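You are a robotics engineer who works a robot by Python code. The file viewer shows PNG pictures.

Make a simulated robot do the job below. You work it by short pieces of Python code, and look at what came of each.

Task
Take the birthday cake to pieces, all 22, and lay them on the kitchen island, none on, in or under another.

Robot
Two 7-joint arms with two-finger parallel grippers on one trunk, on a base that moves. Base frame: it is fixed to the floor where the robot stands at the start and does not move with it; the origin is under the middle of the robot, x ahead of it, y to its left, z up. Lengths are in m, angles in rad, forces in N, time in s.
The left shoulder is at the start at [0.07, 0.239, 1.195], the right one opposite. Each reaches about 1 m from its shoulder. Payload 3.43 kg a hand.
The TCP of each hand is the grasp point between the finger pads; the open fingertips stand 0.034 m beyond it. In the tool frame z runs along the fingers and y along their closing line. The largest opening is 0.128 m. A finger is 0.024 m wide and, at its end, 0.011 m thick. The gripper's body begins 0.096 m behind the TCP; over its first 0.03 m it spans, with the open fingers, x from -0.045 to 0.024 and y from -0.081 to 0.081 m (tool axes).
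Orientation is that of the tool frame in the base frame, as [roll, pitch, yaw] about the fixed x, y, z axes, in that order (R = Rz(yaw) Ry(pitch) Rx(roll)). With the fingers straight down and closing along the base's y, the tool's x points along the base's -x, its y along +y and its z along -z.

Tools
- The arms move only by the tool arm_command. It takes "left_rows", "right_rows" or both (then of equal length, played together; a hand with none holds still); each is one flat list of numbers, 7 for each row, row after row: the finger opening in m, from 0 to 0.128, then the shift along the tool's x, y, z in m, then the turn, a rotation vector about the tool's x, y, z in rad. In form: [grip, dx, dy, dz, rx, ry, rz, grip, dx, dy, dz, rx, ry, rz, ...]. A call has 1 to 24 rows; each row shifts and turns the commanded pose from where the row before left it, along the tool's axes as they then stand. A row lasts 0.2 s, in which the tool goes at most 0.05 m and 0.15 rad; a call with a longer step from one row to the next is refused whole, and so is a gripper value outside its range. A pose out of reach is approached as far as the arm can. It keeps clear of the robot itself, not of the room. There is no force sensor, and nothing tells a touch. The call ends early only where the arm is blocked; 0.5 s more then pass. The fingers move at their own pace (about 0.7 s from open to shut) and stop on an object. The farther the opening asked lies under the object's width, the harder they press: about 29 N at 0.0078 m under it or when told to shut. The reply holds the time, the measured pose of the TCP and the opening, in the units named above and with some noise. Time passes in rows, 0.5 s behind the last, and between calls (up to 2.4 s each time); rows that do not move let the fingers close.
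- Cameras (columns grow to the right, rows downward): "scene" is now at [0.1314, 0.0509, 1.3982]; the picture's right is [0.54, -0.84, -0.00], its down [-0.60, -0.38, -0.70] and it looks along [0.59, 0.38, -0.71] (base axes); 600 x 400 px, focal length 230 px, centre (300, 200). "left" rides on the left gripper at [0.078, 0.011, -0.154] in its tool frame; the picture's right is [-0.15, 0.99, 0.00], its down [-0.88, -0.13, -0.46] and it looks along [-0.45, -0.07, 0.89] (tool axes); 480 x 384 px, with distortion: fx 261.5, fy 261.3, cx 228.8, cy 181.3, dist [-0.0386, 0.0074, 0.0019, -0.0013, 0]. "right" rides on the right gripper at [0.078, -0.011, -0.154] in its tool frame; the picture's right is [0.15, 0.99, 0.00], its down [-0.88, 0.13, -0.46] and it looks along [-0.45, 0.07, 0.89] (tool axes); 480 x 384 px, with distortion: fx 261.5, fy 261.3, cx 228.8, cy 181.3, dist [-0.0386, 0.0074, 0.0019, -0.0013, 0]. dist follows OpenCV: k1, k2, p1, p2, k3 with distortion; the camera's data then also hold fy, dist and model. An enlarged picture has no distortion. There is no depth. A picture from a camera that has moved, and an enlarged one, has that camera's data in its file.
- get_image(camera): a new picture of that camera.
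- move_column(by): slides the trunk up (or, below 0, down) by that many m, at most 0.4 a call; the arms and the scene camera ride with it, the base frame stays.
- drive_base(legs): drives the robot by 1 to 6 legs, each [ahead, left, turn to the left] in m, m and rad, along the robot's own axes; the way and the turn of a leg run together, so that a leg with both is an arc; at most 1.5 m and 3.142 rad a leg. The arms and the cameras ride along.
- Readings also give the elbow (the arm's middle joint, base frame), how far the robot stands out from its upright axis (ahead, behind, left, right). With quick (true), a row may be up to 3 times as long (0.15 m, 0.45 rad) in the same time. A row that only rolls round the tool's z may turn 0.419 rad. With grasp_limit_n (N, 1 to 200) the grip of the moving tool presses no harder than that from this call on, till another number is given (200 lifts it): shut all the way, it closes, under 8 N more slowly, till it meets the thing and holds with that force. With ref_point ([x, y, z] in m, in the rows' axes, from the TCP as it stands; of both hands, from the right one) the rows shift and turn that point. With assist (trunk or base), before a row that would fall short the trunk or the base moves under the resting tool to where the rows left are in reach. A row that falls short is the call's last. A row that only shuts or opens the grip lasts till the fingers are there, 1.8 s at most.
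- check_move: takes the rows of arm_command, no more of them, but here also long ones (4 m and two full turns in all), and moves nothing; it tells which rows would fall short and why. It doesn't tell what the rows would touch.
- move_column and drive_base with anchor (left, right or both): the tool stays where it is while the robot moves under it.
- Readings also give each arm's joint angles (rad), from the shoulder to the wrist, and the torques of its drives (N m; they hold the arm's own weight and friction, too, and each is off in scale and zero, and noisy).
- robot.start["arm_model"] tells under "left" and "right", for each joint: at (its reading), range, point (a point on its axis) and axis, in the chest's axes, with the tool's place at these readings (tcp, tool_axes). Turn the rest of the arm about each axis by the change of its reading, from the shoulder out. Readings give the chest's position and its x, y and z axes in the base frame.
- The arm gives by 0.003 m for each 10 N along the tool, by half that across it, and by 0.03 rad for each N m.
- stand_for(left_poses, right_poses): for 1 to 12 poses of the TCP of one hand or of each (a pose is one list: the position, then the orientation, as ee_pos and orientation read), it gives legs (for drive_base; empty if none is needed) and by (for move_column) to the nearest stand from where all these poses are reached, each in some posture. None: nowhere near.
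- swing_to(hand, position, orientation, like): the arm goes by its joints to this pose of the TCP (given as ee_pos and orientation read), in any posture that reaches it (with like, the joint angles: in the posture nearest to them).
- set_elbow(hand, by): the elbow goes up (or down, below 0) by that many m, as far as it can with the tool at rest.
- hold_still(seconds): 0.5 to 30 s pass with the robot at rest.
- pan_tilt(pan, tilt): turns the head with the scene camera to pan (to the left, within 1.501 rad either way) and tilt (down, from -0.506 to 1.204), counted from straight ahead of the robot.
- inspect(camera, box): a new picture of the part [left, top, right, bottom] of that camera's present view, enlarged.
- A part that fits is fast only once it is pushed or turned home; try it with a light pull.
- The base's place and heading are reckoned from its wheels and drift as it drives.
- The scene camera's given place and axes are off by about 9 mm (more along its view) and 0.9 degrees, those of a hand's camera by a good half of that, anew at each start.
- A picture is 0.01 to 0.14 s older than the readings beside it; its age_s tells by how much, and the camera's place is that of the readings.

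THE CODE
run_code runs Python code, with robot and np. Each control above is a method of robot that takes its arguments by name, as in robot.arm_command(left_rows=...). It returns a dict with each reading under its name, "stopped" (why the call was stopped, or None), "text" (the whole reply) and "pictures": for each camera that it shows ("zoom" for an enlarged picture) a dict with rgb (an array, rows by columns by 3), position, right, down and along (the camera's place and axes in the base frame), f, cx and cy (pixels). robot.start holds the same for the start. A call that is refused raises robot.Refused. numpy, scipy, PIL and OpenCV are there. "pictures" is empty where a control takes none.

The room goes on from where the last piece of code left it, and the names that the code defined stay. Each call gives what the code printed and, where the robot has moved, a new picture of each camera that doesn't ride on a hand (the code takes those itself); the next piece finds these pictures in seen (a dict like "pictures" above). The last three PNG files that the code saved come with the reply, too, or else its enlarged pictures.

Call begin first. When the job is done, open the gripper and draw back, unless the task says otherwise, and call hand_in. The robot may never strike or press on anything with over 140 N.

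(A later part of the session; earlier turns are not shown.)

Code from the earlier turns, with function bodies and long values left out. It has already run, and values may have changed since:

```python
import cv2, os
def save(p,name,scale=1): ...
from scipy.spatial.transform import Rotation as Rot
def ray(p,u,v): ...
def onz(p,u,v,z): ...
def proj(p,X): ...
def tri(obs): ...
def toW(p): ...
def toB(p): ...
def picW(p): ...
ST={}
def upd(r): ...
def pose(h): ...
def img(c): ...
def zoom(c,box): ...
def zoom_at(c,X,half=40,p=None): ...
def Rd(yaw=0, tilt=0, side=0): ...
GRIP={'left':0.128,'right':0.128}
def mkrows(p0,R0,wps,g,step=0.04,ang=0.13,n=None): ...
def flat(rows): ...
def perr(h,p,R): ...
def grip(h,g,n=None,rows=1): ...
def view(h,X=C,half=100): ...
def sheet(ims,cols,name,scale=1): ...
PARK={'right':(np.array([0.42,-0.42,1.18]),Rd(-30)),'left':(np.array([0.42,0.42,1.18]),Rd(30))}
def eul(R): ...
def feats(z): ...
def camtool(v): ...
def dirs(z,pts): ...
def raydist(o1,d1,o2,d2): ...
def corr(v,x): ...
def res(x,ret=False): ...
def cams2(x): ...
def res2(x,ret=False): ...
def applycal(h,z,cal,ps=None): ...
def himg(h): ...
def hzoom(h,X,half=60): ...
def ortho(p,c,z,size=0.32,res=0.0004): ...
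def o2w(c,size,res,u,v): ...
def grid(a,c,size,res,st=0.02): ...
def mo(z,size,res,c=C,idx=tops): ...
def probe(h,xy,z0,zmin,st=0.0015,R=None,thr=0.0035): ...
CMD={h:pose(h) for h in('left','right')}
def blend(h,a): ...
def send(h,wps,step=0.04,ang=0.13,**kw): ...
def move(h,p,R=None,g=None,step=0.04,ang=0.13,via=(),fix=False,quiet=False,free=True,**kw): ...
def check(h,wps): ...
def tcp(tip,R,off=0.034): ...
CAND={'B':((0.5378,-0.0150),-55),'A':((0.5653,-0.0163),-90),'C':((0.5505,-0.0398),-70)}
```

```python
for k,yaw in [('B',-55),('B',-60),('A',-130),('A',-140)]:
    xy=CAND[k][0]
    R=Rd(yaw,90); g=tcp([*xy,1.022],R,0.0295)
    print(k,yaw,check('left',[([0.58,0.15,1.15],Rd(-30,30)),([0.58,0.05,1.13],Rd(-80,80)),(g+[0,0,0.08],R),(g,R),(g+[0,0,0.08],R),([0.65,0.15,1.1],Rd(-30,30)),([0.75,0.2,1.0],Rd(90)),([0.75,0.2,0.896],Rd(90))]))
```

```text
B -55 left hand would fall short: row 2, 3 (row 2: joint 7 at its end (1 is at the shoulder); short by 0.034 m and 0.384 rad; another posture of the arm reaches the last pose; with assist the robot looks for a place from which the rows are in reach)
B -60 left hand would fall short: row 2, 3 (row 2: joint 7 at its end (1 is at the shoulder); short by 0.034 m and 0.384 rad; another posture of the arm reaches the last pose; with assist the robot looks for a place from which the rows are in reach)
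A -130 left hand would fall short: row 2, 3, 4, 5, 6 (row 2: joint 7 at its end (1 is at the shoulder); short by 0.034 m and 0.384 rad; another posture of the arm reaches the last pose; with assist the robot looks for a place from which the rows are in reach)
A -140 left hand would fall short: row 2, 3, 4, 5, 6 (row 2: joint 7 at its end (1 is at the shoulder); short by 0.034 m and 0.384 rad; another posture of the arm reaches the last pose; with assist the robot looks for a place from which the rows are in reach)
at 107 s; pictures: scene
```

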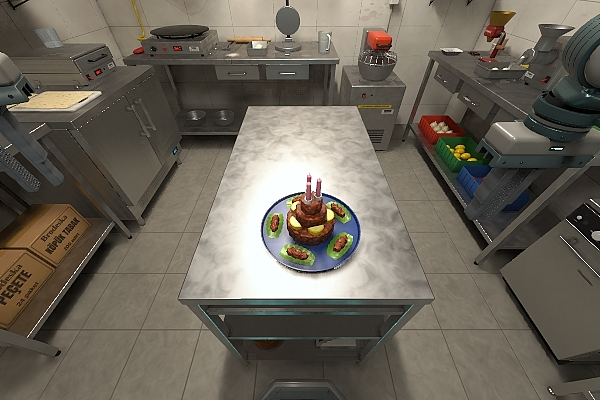

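```python
for k,yaw in [('B',-55),('A',-90),('C',-80)]:
    xy=CAND[k][0]
    R=Rd(yaw+180,-90); g=tcp([*xy,1.022],R,0.0295)
    print(k,yaw,check('left',[([0.58,0.2,1.15],Rd(90,0)),(g+[0,0.03,0.08],R),(g,R),(g+[0,0,0.08],R),([0.68,0.15,1.1],Rd(90,-30)),([0.75,0.2,1.0],Rd(90)),([0.75,0.2,0.896],Rd(90))]))
R=Rd(125,-90); g=tcp([*CAND['B'][0],1.022],R,0.0295)
r=move('left',g-0.03*R[:,2]+[0,0,0.09],R,g=0.03,via=[([0.58,0.2,1.15],Rd(90,0))]); print(r['text'])
print(toW(ST['left_elbow']))
save(himg('left'),'a.png',2)
```

```text
B -55 every row is in reach
A -90 every row is in reach
C -80 every row is in reach
left at [0.5055 0.034  1.1146] err [0.0018 0.0003 0.0026] 0.45 grip 0.0304
time_s: 112.8
left_ee_pos: [0.5624, 0.3418, 1.1146]
left_orientation: [-1.646, -1.563, -2.295]
left_grip_width: 0.0304
left_joint angles: [0.826, 0.841, -0.967, 2.513, -2.852, 0.621, 0.885]
left_joint torques: [16.85, 6.84, 6.27, 1.75, -0.58, -0.79, -0.1]
left_elbow: [0.2806, 0.8064, 1.006]
right_ee_pos: [0.5357, -0.0324, 1.1016]
right_orientation: [3.134, 0.002, -2.975]
right_grip_width: 0.0207
right_joint angles: [2.018, 1.157, -1.635, 2.278, -1.211, 1.707, -2.009]
right_joint torques: [11.49, -6.15, 6.96, -3.2, 0.26, 0.41, 0.23]
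right_elbow: [0.4147, -0.346, 1.2779]
left joints allow a turn about the tool's z of: [3.84, -3.316]
trunk travel left (down, up): [-0.675, 0.265]
robot x, y, heading: [0.0688, 0.2277, 0.162]
stands out: [0.551, 0.299, 0.623, 0.69]
chest position: [0.0704, 0.2256, 1.1946]
chest axes: [[0.9873, 0.1586, -0.003], [-0.1586, 0.9874, 0.0005], [0.003, 0.0, 1.0]]
head pan, tilt: [-0.002, 0.801]
[0.3013 0.5376 1.006 ]
at 113 s; pictures: scene, a.png
```

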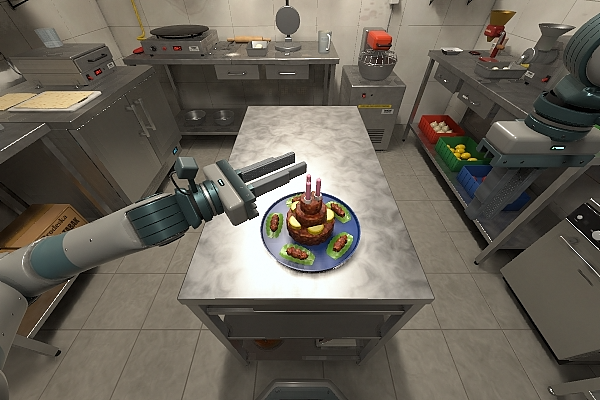

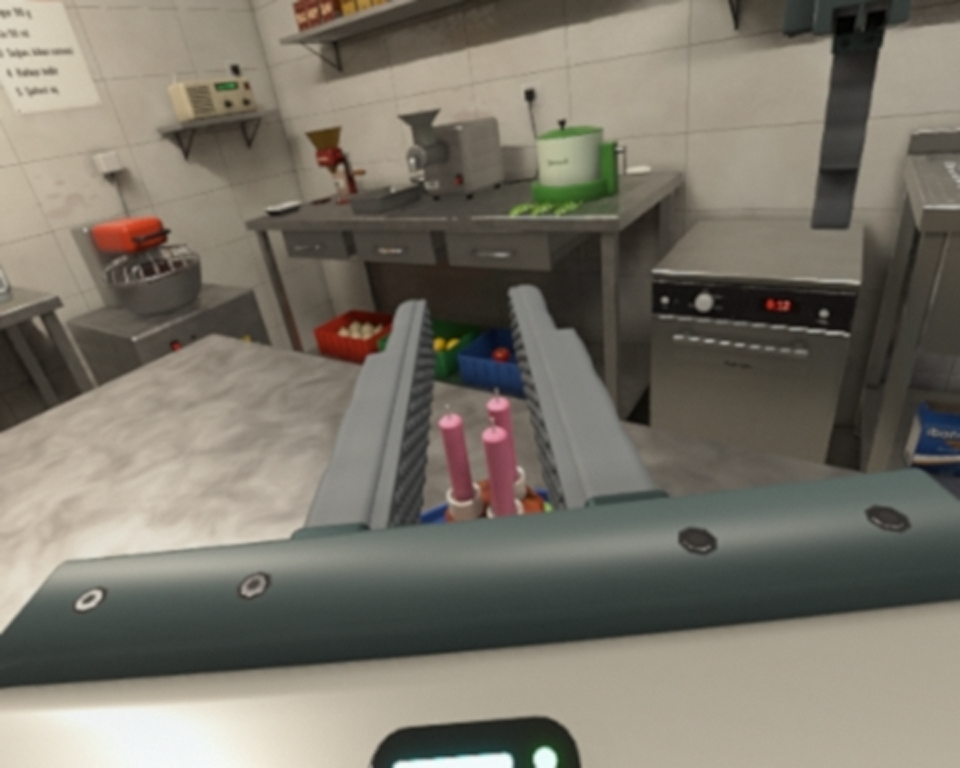

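```python
print(check('left',[(g-0.012*R[:,2]+[0,0,0.07],R),(g-0.012*R[:,2],R),(g,R)]))
r=move('left',g-0.012*R[:,2],R,via=[(g-0.012*R[:,2]+[0,0,0.07],R)],step=0.025,fix=True)
print(ST['left_joint angles'],toW(ST['left_elbow']))
def mark(p,X,scale=2,col=(0,255,0)):
    a=cv2.resize(p['rgb'],None,fx=scale,fy=scale,interpolation=cv2.INTER_CUBIC)
    for uv in proj(p,X)*scale: cv2.drawMarker(a,tuple(int(round(x)) for x in uv),col,cv2.MARKER_CROSS,9,1)
    return a
z=hzoom('left',[*CAND['B'][0],1.022],60)
save(mark(z,[[*CAND[k][0],zz] for k in CAND for zz in (1.045,1.022)]),'a.png')
save(zoom_at('scene',[*CAND['B'][0],1.0],35),'b.png',1.5)
```

```text
every row is in reach
left at [0.5143 0.0177 1.0221] err [ 0.0003 -0.0013  0.0001] 0.39 grip 0.0304
[0.442, 0.684, -0.775, 2.379, -2.719, 0.499, 0.431] [0.2378 0.4896 0.8911]
at 116 s; pictures: scene, a.png, b.png
```

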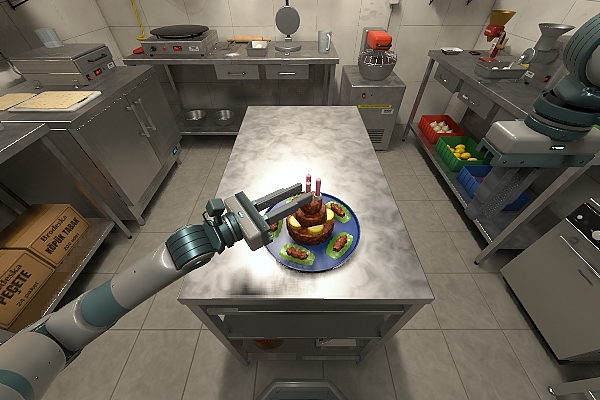

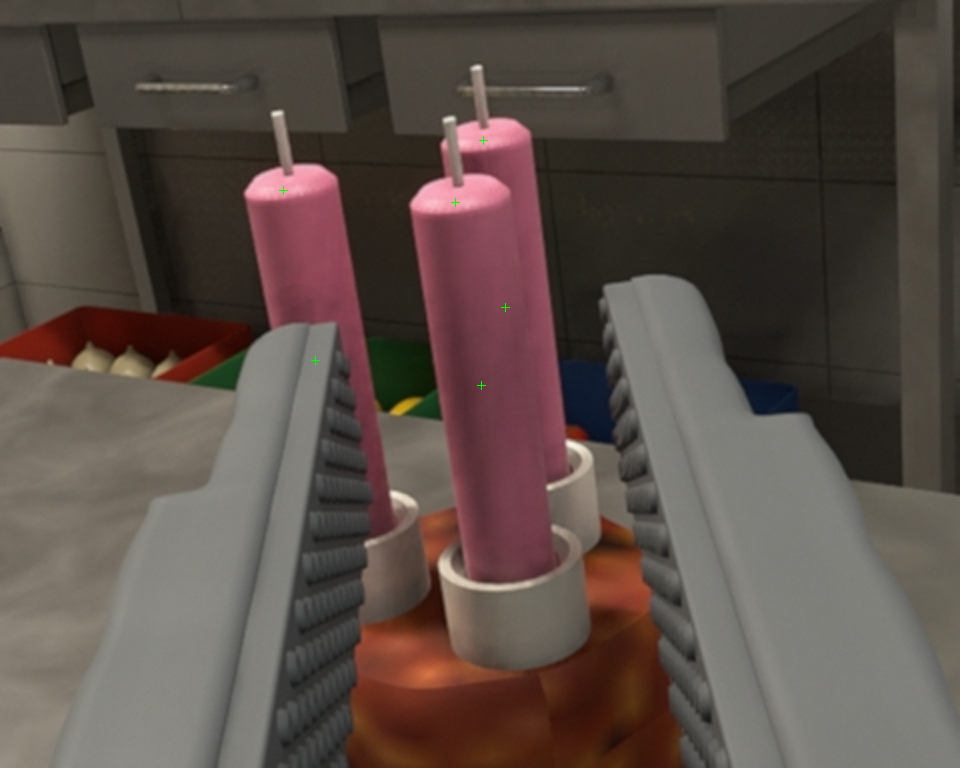

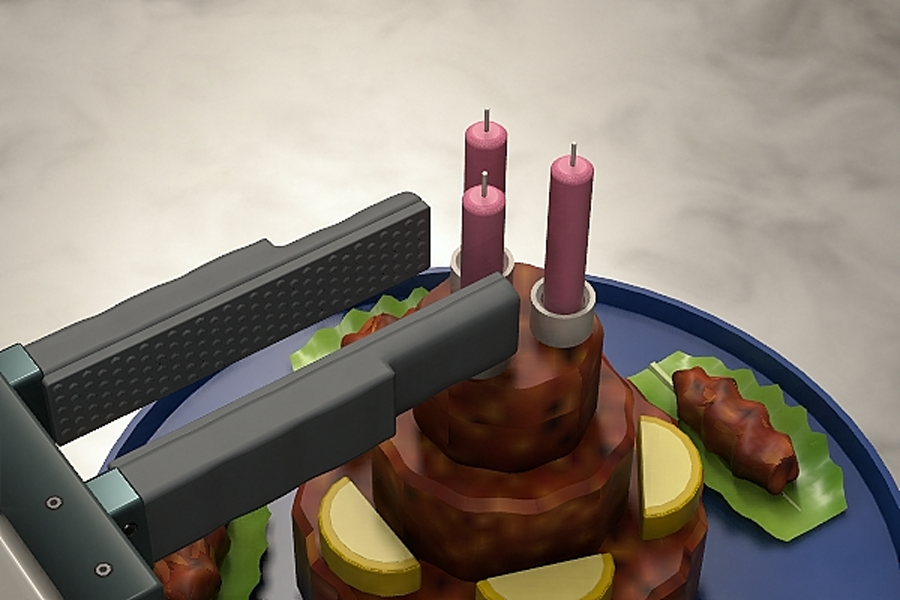

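```python
move('left',g,R,step=0.012,fix=True)
grip('left',0.0,n=8)
move('left',g+[0,0,0.02],R,step=0.01)
z=hzoom('left',[*CAND['B'][0],1.03],60); save(z,'a.png',1.5)
move('left',g+[0,0,0.08],R,step=0.03)
save(zoom_at('scene',[*CAND['B'][0],1.03],50),'b.png',1.5)
```

```text
left at [0.5202 0.0092 1.0217] err [-0.0007  0.0001 -0.0003] 0.35 grip 0.0304
left grip 0.0112 
left at [0.5215 0.0076 1.0411] err [ 0.0006 -0.0015 -0.0009] 0.1 grip 0.0112
left at [0.5221 0.0063 1.1003] err [ 0.0012 -0.0029 -0.0017] 0.19 grip 0.0112
at 122 s; pictures: scene, a.png, b.png
```

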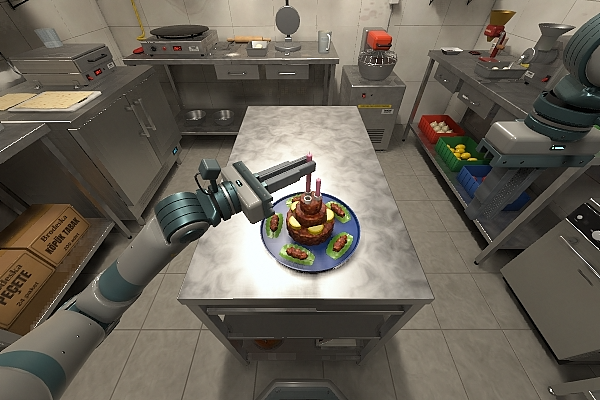

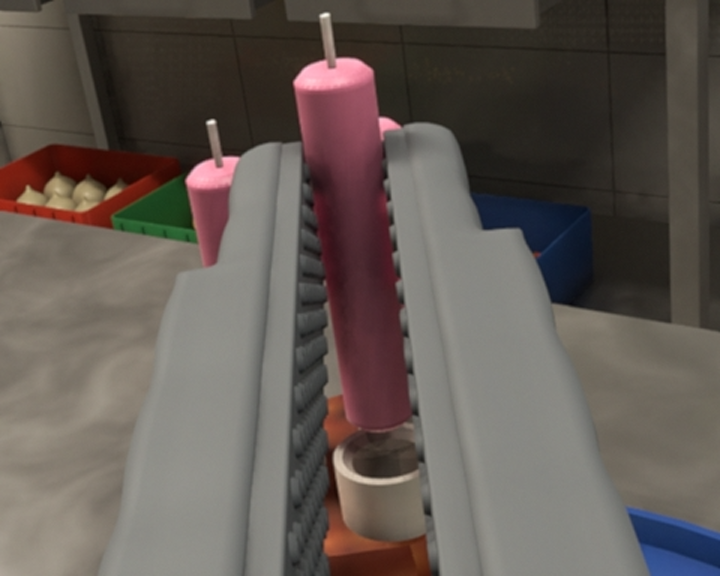

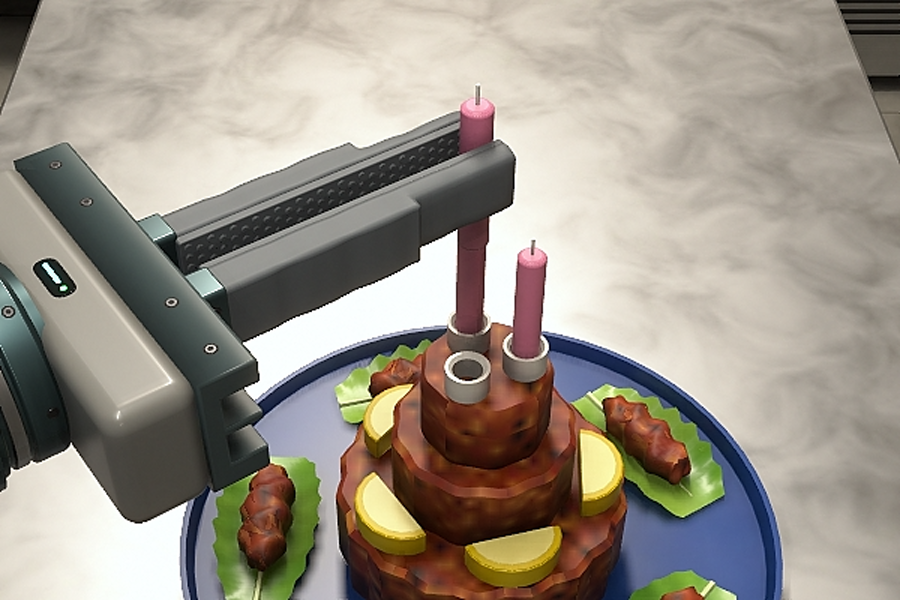

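```python
Rp=Rd(90)
wp=[(np.array([0.60,0.08,1.12]),Rd(100,-70)),(np.array([0.70,0.18,1.08]),Rd(90,-25)),(np.array([0.79,0.19,0.96]),Rp),(np.array([0.79,0.19,0.896]),Rp)]
print(check('left',wp))
r=move('left',[0.79,0.19,0.915],Rp,via=wp[:3],fix=True)
print(ST['left_joint angles'],toW(ST['left_elbow']))
z=hzoom('left',[0.79,0.19,0.885],60); save(mark(z,[[0.79,0.19+d,0.915-0.0295] for d in(-0.023,0,0.039)]),'a.png')
save(zoom_at('scene',[0.79,0.19,0.88],30),'b.png',1.5)
```

```text
every row is in reach
left at [0.7909 0.1899 0.9146] err [ 0.0009 -0.0001 -0.0004] 0.29 grip 0.0112
[1.452, 0.316, -1.407, 0.88, -1.74, 1.587, -1.014] [0.4793 0.3398 1.1527]
at 127 s; pictures: scene, a.png, b.png
```

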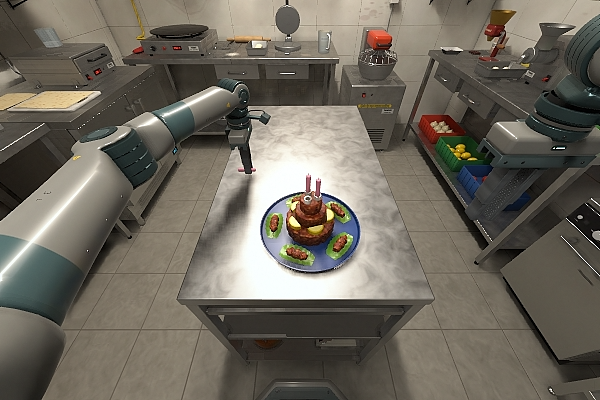

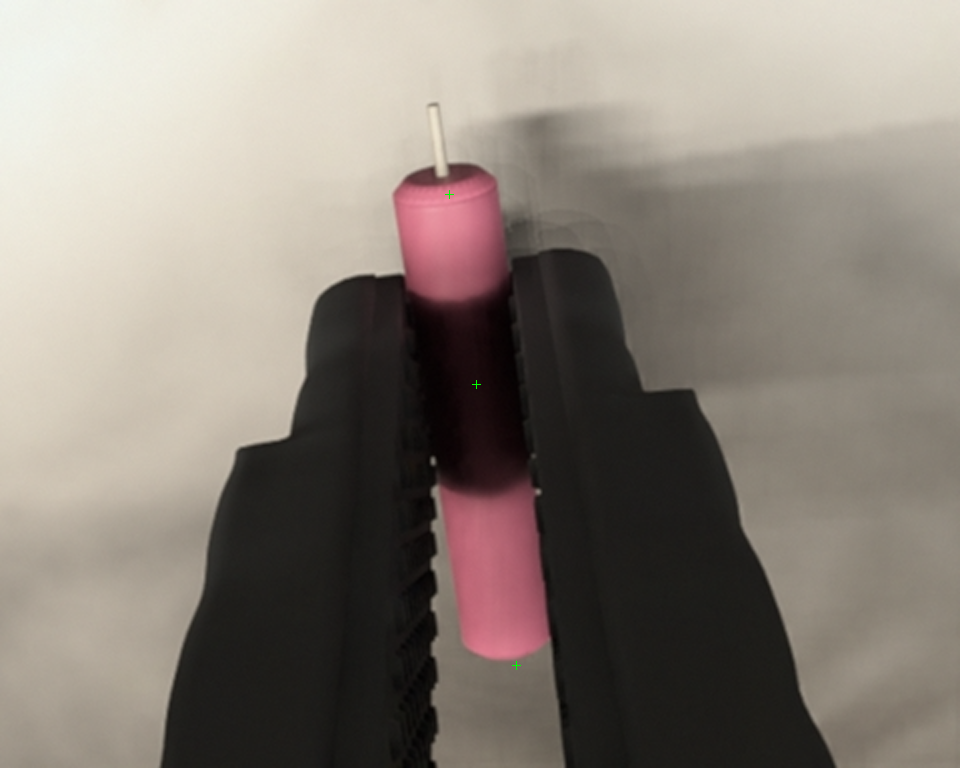

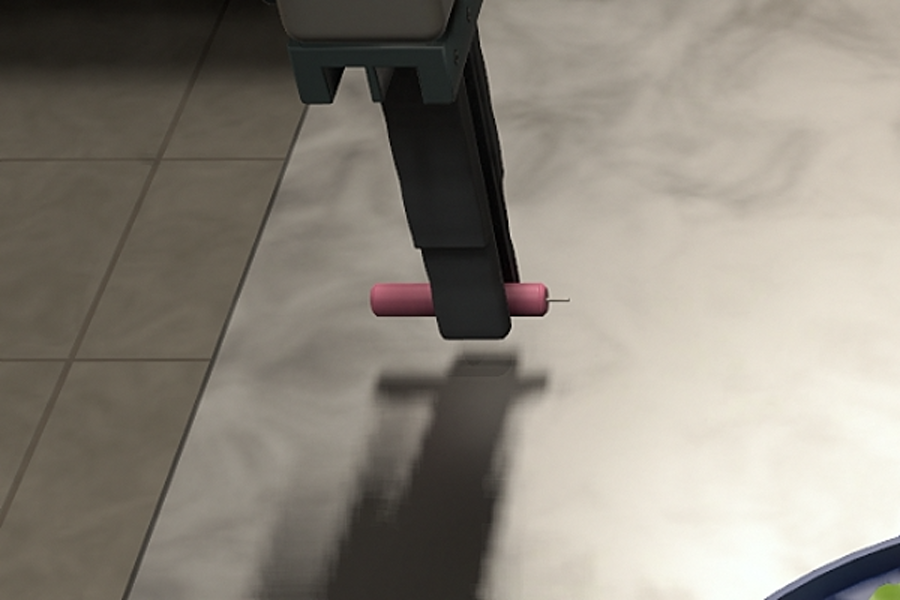

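```python
move('left',[0.79,0.19,0.8950],Rp,step=0.008,free=False); upd(robot.hold_still(seconds=0.5)); print(pose('left')[0])
grip('left',0.016); grip('left',0.03)
a=hzoom('left',[0.79,0.19,0.866],60)
move('left',[0.79,0.19,0.96],Rp,step=0.02)
b=hzoom('left',[0.79,0.19,0.866],60); upd(robot.hold_still(seconds=3)); c=hzoom('left',[0.79,0.19,0.866],60)
sheet([mark(x,[[0.79,0.19,0.866]],1) for x in (a,b,c)],3,'a.png')
```

```text
left at [0.7922 0.1888 0.8941] err [ 0.0022 -0.0012 -0.0009] 0.29 grip 0.0112
[0.7922 0.1888 0.8941]
left grip 0.0162 
left grip 0.0303 
left at [0.7928 0.1927 0.9598] err [ 0.0028  0.0027 -0.0002] 0.24 grip 0.0303
at 135 s; pictures: scene, a.png
```

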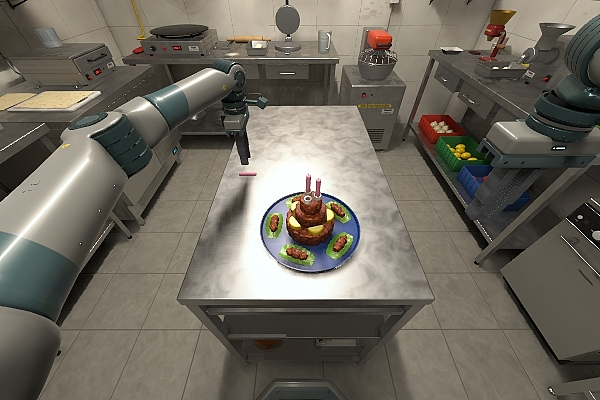

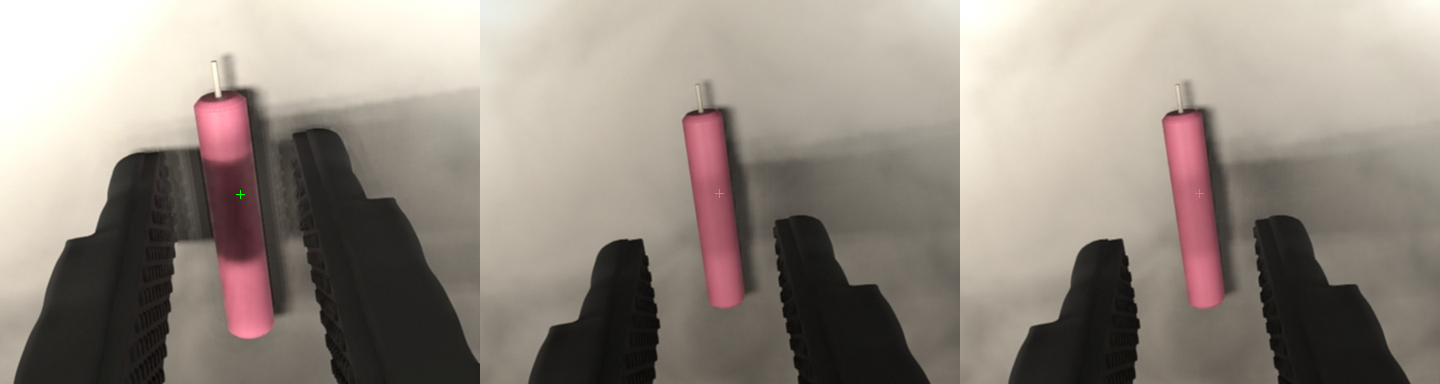

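```python
def candle_approach(k,yaw):
    global R,g
    R=Rd(yaw+180,-90); g=tcp([*CAND[k][0],1.022],R,0.0295); pre=g-0.012*R[:,2]
    wp=[(np.array([0.70,0.18,1.08]),Rd(90,-25)),(pre+[0,0.02,0.09],R)]
    t=check('left',wp+[(pre,R),(g,R)]); assert 'every row' in t,t
    move('left',*wp[-1],via=wp[:-1],g=0.03); e=toW(ST['left_elbow']); print('elbow',e)
    assert e[2]>1.05 or e[1]>0.42
    move('left',pre,R,via=[(pre+[0,0,0.05],R)],step=0.025,fix=True); print('elbow',toW(ST['left_elbow']))
    z=hzoom('left',[*CAND[k][0],1.022],60)
    save(mark(z,[[*CAND[k][0],zz] for zz in (1.045,1.022)]),'a.png')
candle_approach('A',-90)
```

```text
left at [0.567  0.0425 1.1122] err [ 0.0017 -0.0027  0.0002] 0.49 grip 0.0303
elbow [0.3347 0.4897 0.9778]
left at [0.5644 0.0243 1.0219] err [-0.0009 -0.0009 -0.0001] 0.59 grip 0.0303
elbow [0.312  0.4684 0.9297]
at 142 s; pictures: scene, a.png
```

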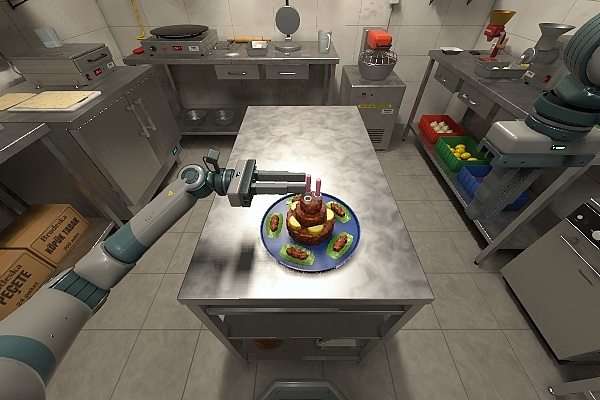

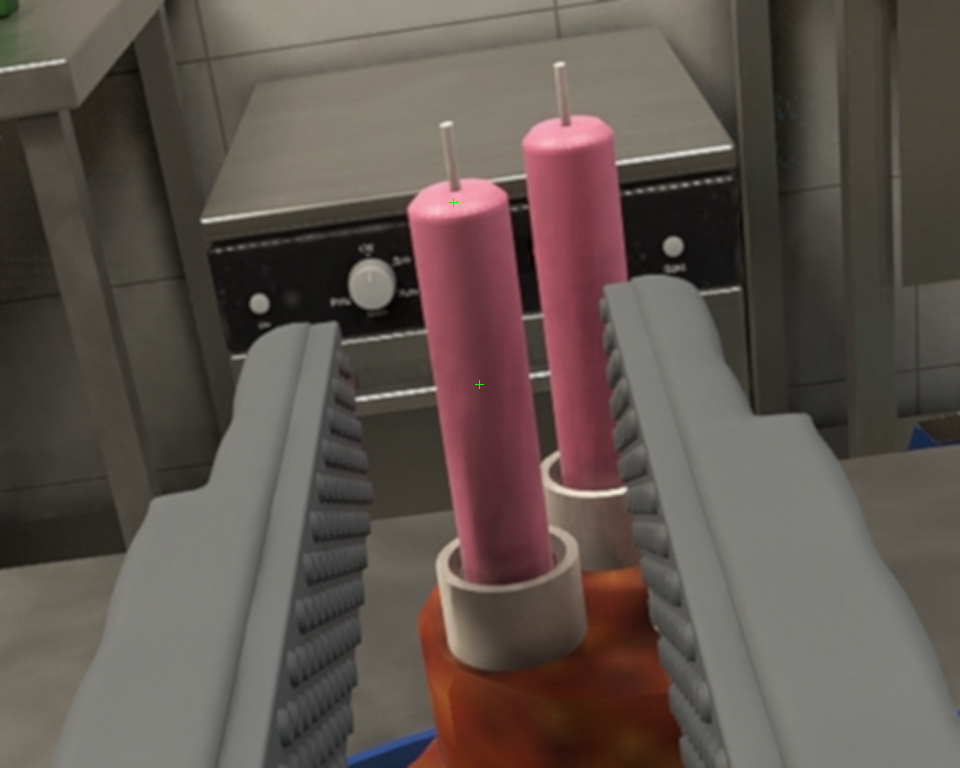

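```python
def candle_take(x):
    move('left',g,R,step=0.012,fix=True)
    w=grip('left',0.0,n=8); assert 0.009<w<0.014
    move('left',g+[0,0,0.02],R,step=0.01)
    move('left',g+[0,0,0.08],R,step=0.03)
    wp=[(np.array([0.60,0.08,1.12]),Rd(92,-70)),(np.array([0.70,0.18,1.08]),Rd(90,-25)),(np.array([x,0.19,0.96]),Rp)]
    move('left',[x,0.19,0.915],Rp,via=wp,fix=True); assert ST['left_grip_width']>0.009
    a=hzoom('left',[x,0.19,0.885],60)
    move('left',[x,0.19,0.8955],Rp,step=0.008,free=False); upd(robot.hold_still(seconds=0.5))
    grip('left',0.016); grip('left',0.03)
    move('left',[x,0.19,0.96],Rp,step=0.02)
    b=hzoom('left',[x,0.19,0.866],90); sheet([a,b],2,'b.png')
candle_take(0.745)
candle_approach('C',-85)
```

```text
left at [0.565  0.0121 1.0218] err [-0.0003 -0.0011 -0.0002] 0.35 grip 0.0303
left grip 0.0109 
left at [0.5648 0.0121 1.0424] err [-0.0005 -0.0011  0.0004] 0.42 grip 0.0109
left at [0.5663 0.0119 1.1031] err [ 0.001  -0.0013  0.0011] 0.35 grip 0.0109
left at [0.7451 0.1912 0.9153] err [0.0001 0.0012 0.0003] 0.31 grip 0.0109
left at [0.7433 0.1908 0.8975] err [-0.0017  0.0008  0.002 ] 0.5 grip 0.0109
left grip 0.016 
left grip 0.0301 
left at [0.7464 0.1909 0.9605] err [0.0014 0.0009 0.0005] 0.53 grip 0.0301
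left at [0.5432 0.0237 1.114 ] err [-0.0037  0.0021  0.002 ] 0.12 grip 0.0301
elbow [0.3258 0.501  0.9781]
left at [0.5474 0.0016 1.0226] err [0.0006 0.0001 0.0006] 0.12 grip 0.0301
elbow [0.3013 0.4723 0.9226]
at 162 s; pictures: scene, b.png, a.png
```

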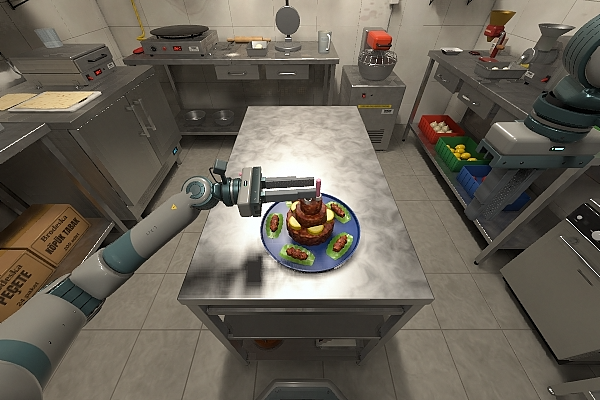

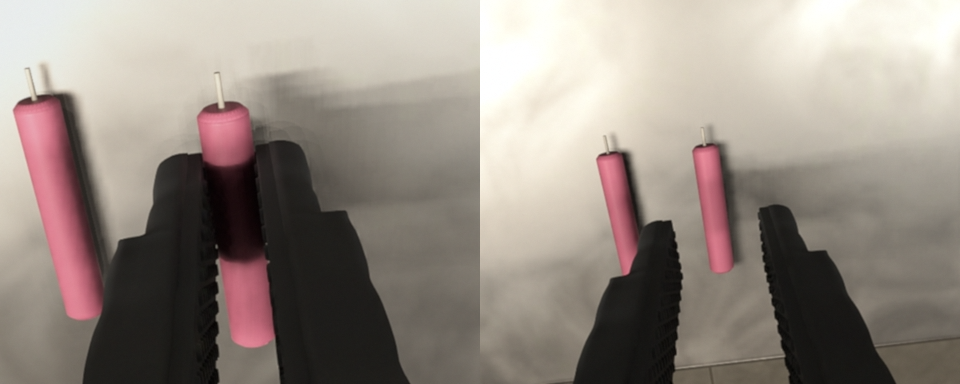

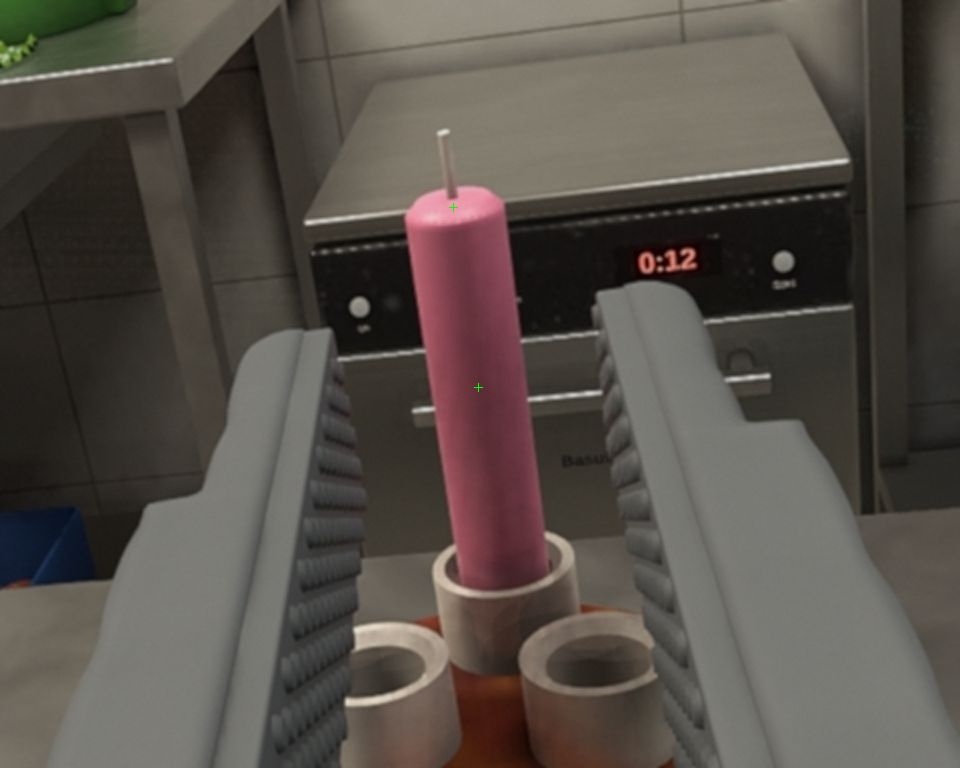

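```python
candle_take(0.70)
move('left',[0.50,0.36,1.12],Rd(60),via=[([0.68,0.22,1.08],Rd(90))])
print(ST['left_joint angles'],toW(ST['left_elbow']))
T1=np.array([0.5512,-0.0237])
print(check('right',[([*T1,1.10],Rd(0)),([*T1,0.988],Rd(0)),([*T1,1.1],Rd(0)),([0.80,-0.24,1.0],Rd(0)),([0.80,-0.24,0.9],Rd(0))]))
move('right',[*T1,1.06],Rd(0),g=0.08,via=[([0.53,-0.1,1.1],Rd(0))],fix=True)
z=hzoom('right',[*T1,0.98],70)
save(mark(z,[[T1[0]+0.027*np.cos(t),T1[1]+0.027*np.sin(t),0.983] for t in np.arange(12)*np.pi/6]),'a.png')
```

```text
left at [ 0.5479 -0.0111  1.0223] err [-0.     -0.0007  0.0003] 0.05 grip 0.0301
left grip 0.0113 
left at [ 0.5474 -0.0101  1.0419] err [-0.0006  0.0003 -0.0001] 0.23 grip 0.0113
left at [ 0.5475 -0.0087  1.0992] err [-0.0004  0.0017 -0.0028] 0.1 grip 0.0113
left at [0.6972 0.1886 0.9159] err [-0.0028 -0.0014  0.0009] 0.25 grip 0.0113
left at [0.6981 0.1881 0.8967] err [-0.0019 -0.0019  0.0012] 0.25 grip 0.0113
left grip 0.0162 
left grip 0.0302 
left at [0.6961 0.1872 0.9628] err [-0.0039 -0.0028  0.0028] 0.63 grip 0.0302
left at [0.5001 0.3604 1.1215] err [0.0001 0.0004 0.0015] 0.4 grip 0.0302
[1.784, 1.091, -1.377, 2.0, -1.316, 1.869, -1.129] [0.2863 0.6034 1.247 ]
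every row is in reach
right at [ 0.5514 -0.0231  1.0592] err [ 0.0002  0.0006 -0.0008] 0.36 grip 0.0798
at 184 s; pictures: scene, b.png, a.png
```

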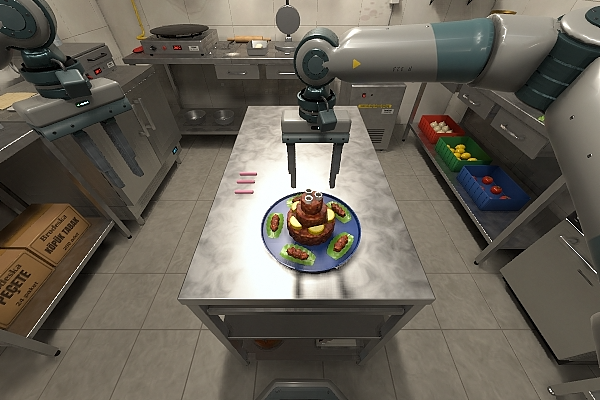

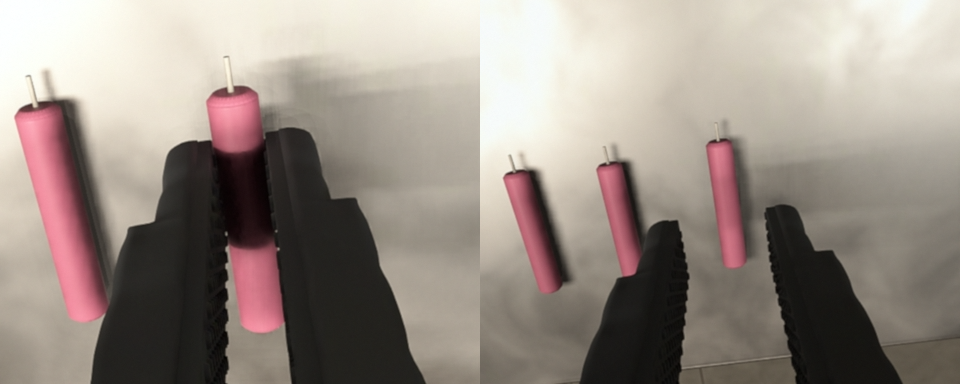

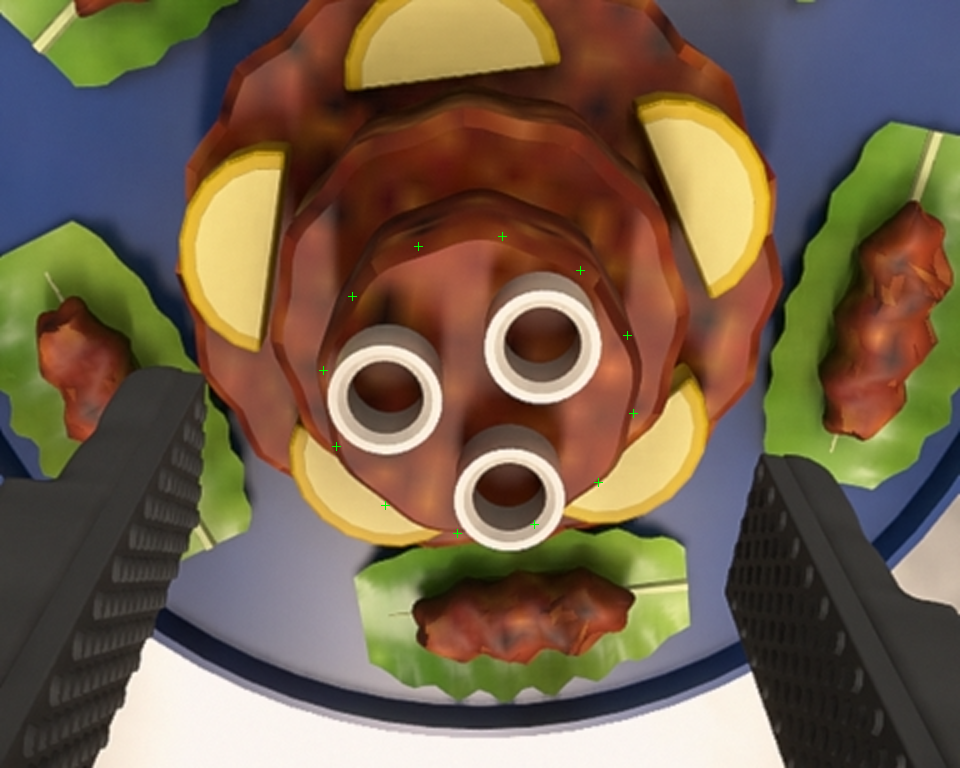

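```python
move('right',[*T1,0.987],Rd(0),step=0.02,fix=True)
grip('right',0.0,n=12)
move('right',[*T1,1.03],Rd(0),step=0.012)
save(zoom_at('scene',[*T1,0.97],40),'a.png',1.5)
```

```text
right at [ 0.5497 -0.0229  0.9869] err [-0.0015  0.0008 -0.0001] 0.28 grip 0.0798
right grip 0.0575 
right at [ 0.5517 -0.0242  1.0282] err [ 0.0005 -0.0005 -0.0018] 0.15 grip 0.0575
at 190 s; pictures: scene, a.png
```

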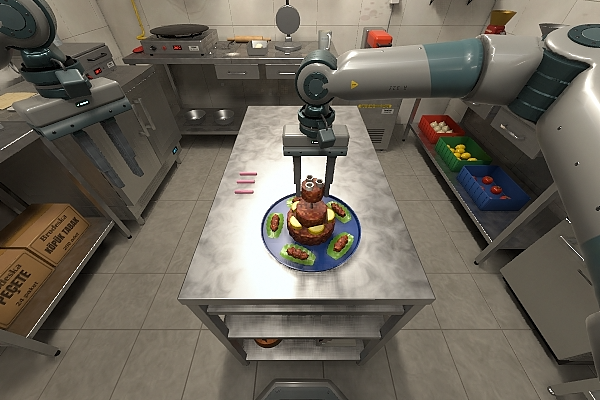

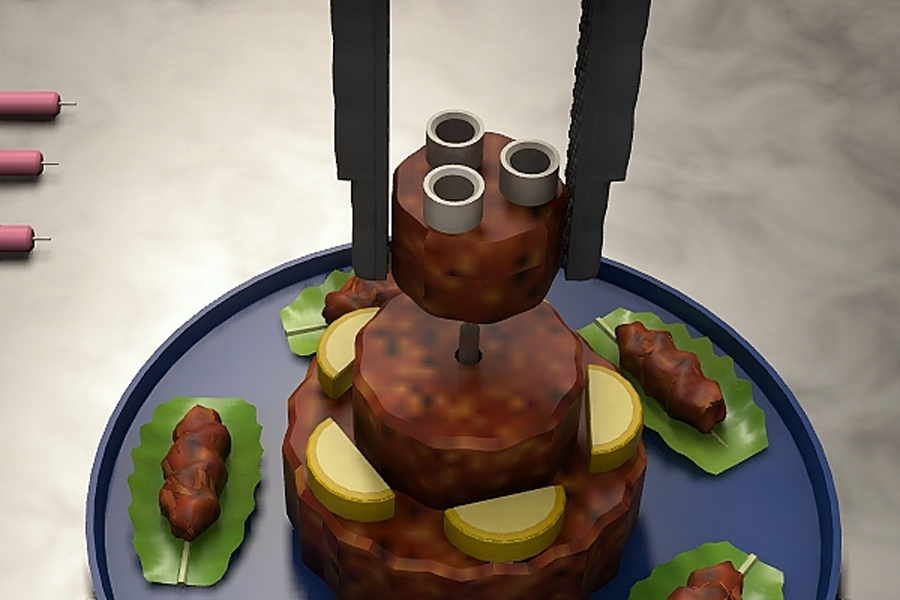

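```python
move('right',[*T1,1.075],Rd(0),step=0.012)
save(zoom_at('scene',[*T1,0.99],40),'a.png',1.5)
```

```text
right at [ 0.5504 -0.024   1.0747] err [-0.0008 -0.0003 -0.0003] 0.18 grip 0.0575
at 191 s; pictures: scene, a.png
```

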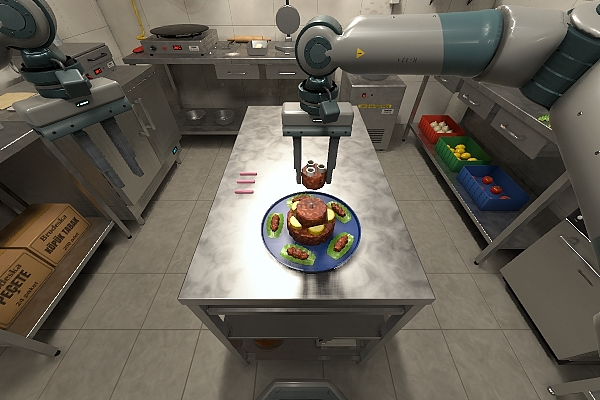

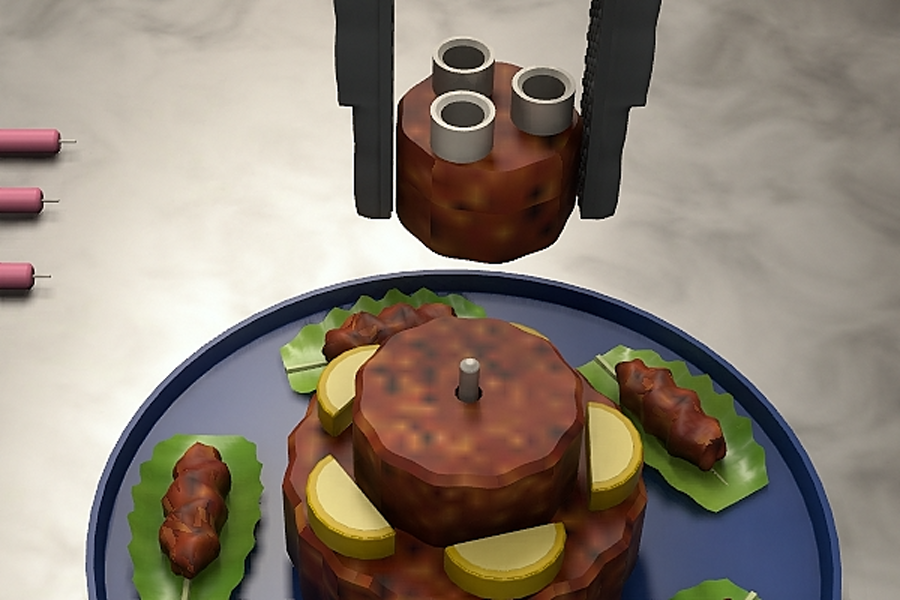

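```python
def setdown(h,xy,z,R,gopen,up=0.08,pre=0.02,via=(),vstep=0.04):
    move(h,[*xy,z+pre],R,via=list(via)+[(np.array([*xy,z+up]),R)],step=vstep,fix=True)
    w=ST[h+'_grip_width']
    move(h,[*xy,z-0.0005],R,step=0.007,free=False)
    upd(robot.arm_command(**{h+'_rows':[GRIP[h],0,0,0,0,0,0]}))
    e=pose(h)[0][2]-z; print('z over',round(e,4))
    if e>0.001:
        move(h,[*xy,z-0.002],R,free=False)
    grip(h,min(0.128,w+0.006)); grip(h,gopen)
    move(h,[*xy,z+up],R,step=0.02)
setdown('right',(0.75,-0.115),0.900,Rd(0),0.08,via=[(np.array([0.72,-0.1,1.075]),Rd(0))])
save(hzoom('right',[0.75,-0.115,0.88],70),'b.png',1.5)
move('right',[*T1,1.03],Rd(0),g=0.105,via=[(np.array([0.70,-0.1,1.06]),Rd(0))],fix=True)
z=hzoom('right',[*T1,0.95],70); D1=z
save(mark(z,[[T1[0]+0.04*np.cos(t),T1[1]+0.04*np.sin(t),0.947] for t in np.arange(12)*np.pi/6]+[[*T1,0.947],[*T1,0.964]]),'a.png')
```

```text
right at [ 0.7497 -0.115   0.9205] err [-0.0003 -0.      0.0005] 0.18 grip 0.0575
right at [ 0.7496 -0.1127  0.9018] err [-0.0004  0.0023  0.0023] 0.18 grip 0.0575
z over 0.0017
right at [ 0.7487 -0.1148  0.9007] err [-0.0013  0.0002  0.0027] 0.18 grip 0.0575
right grip 0.0638 
right grip 0.0796 
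right at [ 0.7493 -0.1136  0.9817] err [-0.0007  0.0014  0.0017] 0.45 grip 0.0796
right at [ 0.5525 -0.0233  1.0305] err [0.0013 0.0004 0.0005] 0.26 grip 0.1045
at 205 s; pictures: scene, b.png, a.png
```

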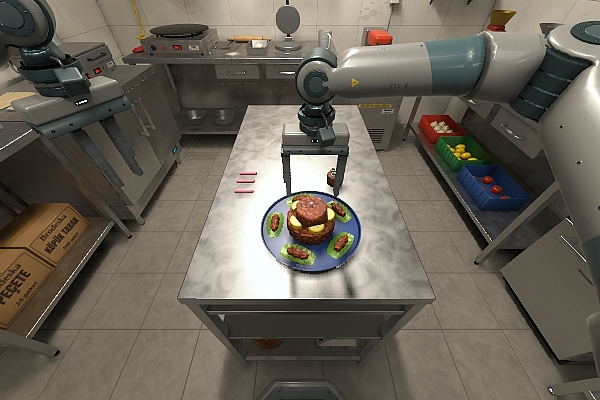

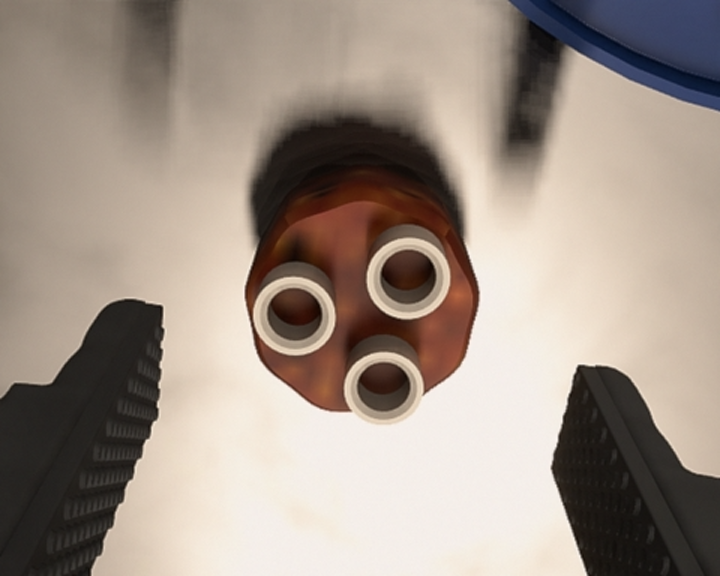

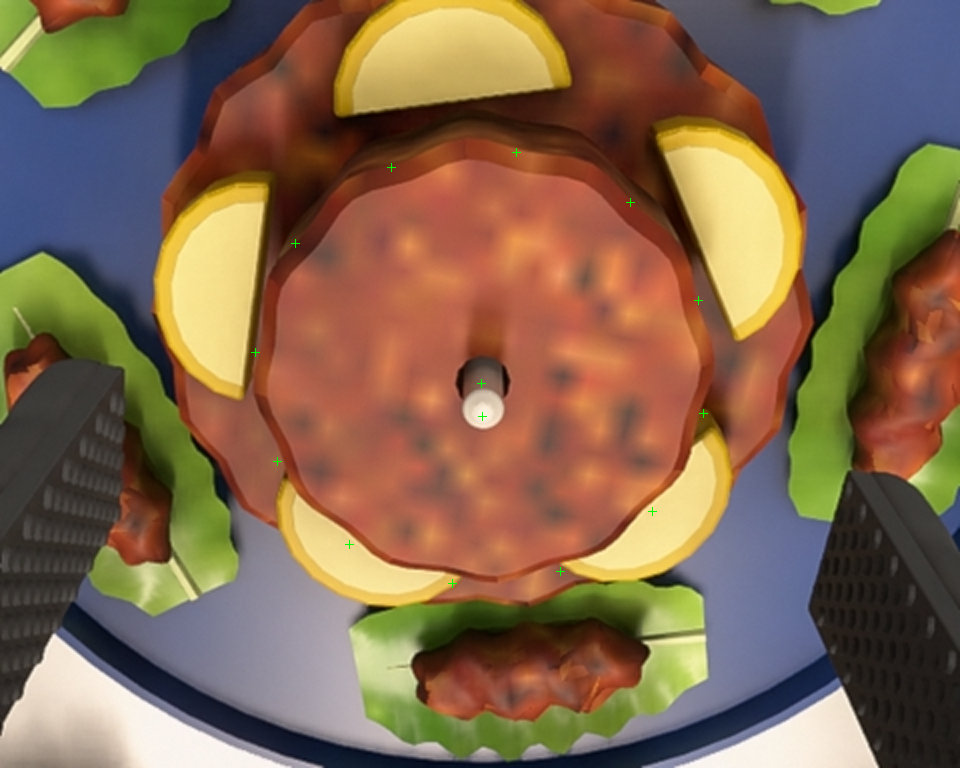

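```python
T2=np.array([0.5508,-0.0238])
move('right',[*T2,0.9605],Rd(0),step=0.02,fix=True)
grip('right',0.0,n=15)
a=zoom_at('scene',[*T2,0.95],35)
move('right',[*T2,0.975],Rd(0),step=0.005,free=False)
b=zoom_at('scene',[*T2,0.95],35)
sheet([a,b],2,'a.png',1.3); print(ST['right_joint torques'])
```

```text
right at [ 0.5507 -0.0231  0.9608] err [-0.0001  0.0007  0.0003] 0.34 grip 0.1045
right grip 0.0838 
right at [ 0.5503 -0.0241  0.9745] err [-0.0005 -0.0003 -0.0005] 0.32 grip 0.0838
[23.85, 1.51, 9.39, -2.39, 0.37, 0.41, 0.18]
at 211 s; pictures: scene, a.png
```

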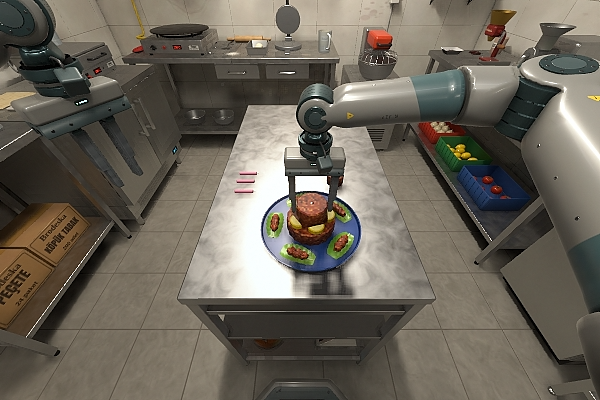

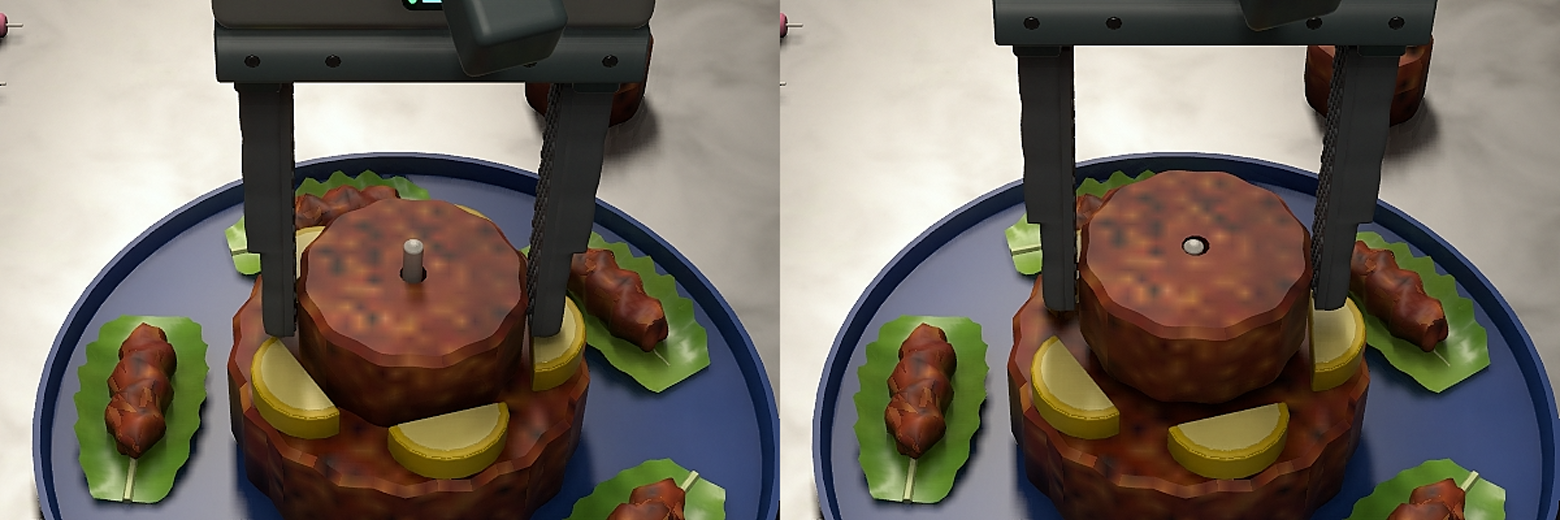

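```python
move('right',[*T2,1.02],Rd(0),step=0.006,free=False)
move('right',[*T2,1.07],Rd(0),step=0.015)
save(zoom_at('scene',[*T2,0.96],40),'a.png',1.5)
```

```text
right at [ 0.551  -0.0241  1.0195] err [ 0.0002 -0.0003 -0.0005] 0.32 grip 0.0838
right at [ 0.5528 -0.0258  1.0703] err [ 0.002  -0.002   0.0003] 0.29 grip 0.0838
at 214 s; pictures: scene, a.png
```

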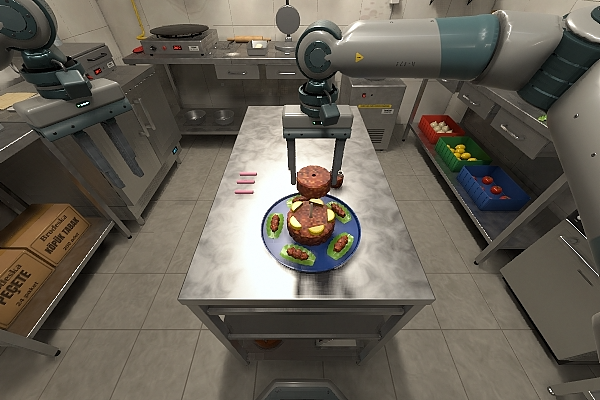

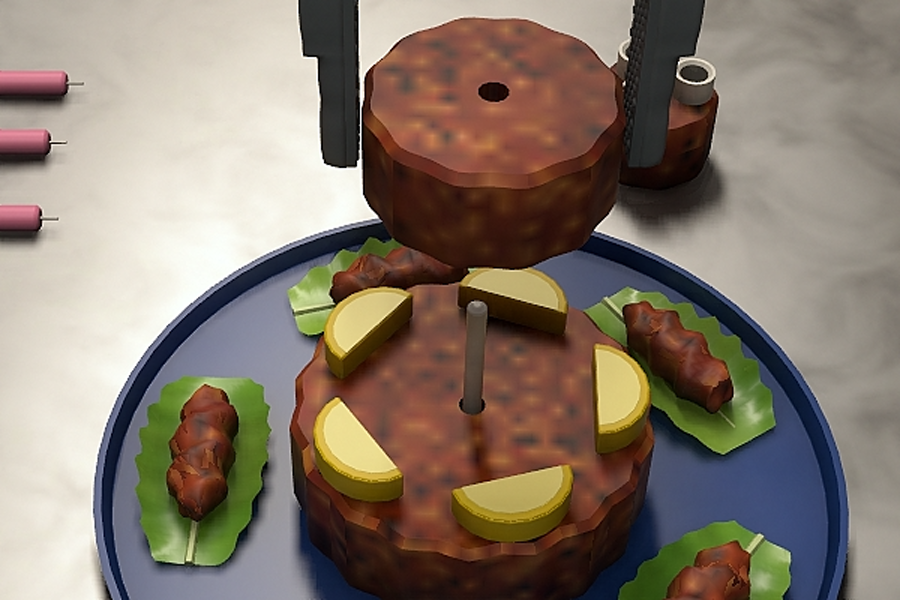

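```python
setdown('right',(0.79,-0.225),0.912,Rd(0),0.105,via=[(np.array([0.72,-0.17,1.07]),Rd(0))],up=0.09)
save(hzoom('right',[0.79,-0.225,0.88],90),'b.png',1.5)
move('right',[0.585,-0.024,1.06],Rd(0,-15),g=0.128,via=[(np.array([0.72,-0.17,1.06]),Rd(0))]); upd(robot.hold_still(seconds=0.5))
z=hzoom('right',[*T2,0.92],70); D2=z
save(grid(ortho(z,T2,0.922,0.16,0.0002),T2,0.16,0.0002),'a.png')
```

```text
right at [ 0.7911 -0.2251  0.9327] err [ 0.0011 -0.0001  0.0007] 0.2 grip 0.0838
right at [ 0.79   -0.2259  0.9114] err [-0.     -0.0009 -0.0001] 0.34 grip 0.0838
z over -0.0005
right grip 0.0898 
right grip 0.1048 
right at [ 0.7879 -0.2224  1.0026] err [-0.0021  0.0026  0.0006] 0.27 grip 0.1048
right at [ 0.5849 -0.0207  1.0599] err [-0.0001  0.0033 -0.0001] 0.43 grip 0.1279
at 227 s; pictures: scene, b.png, a.png
```

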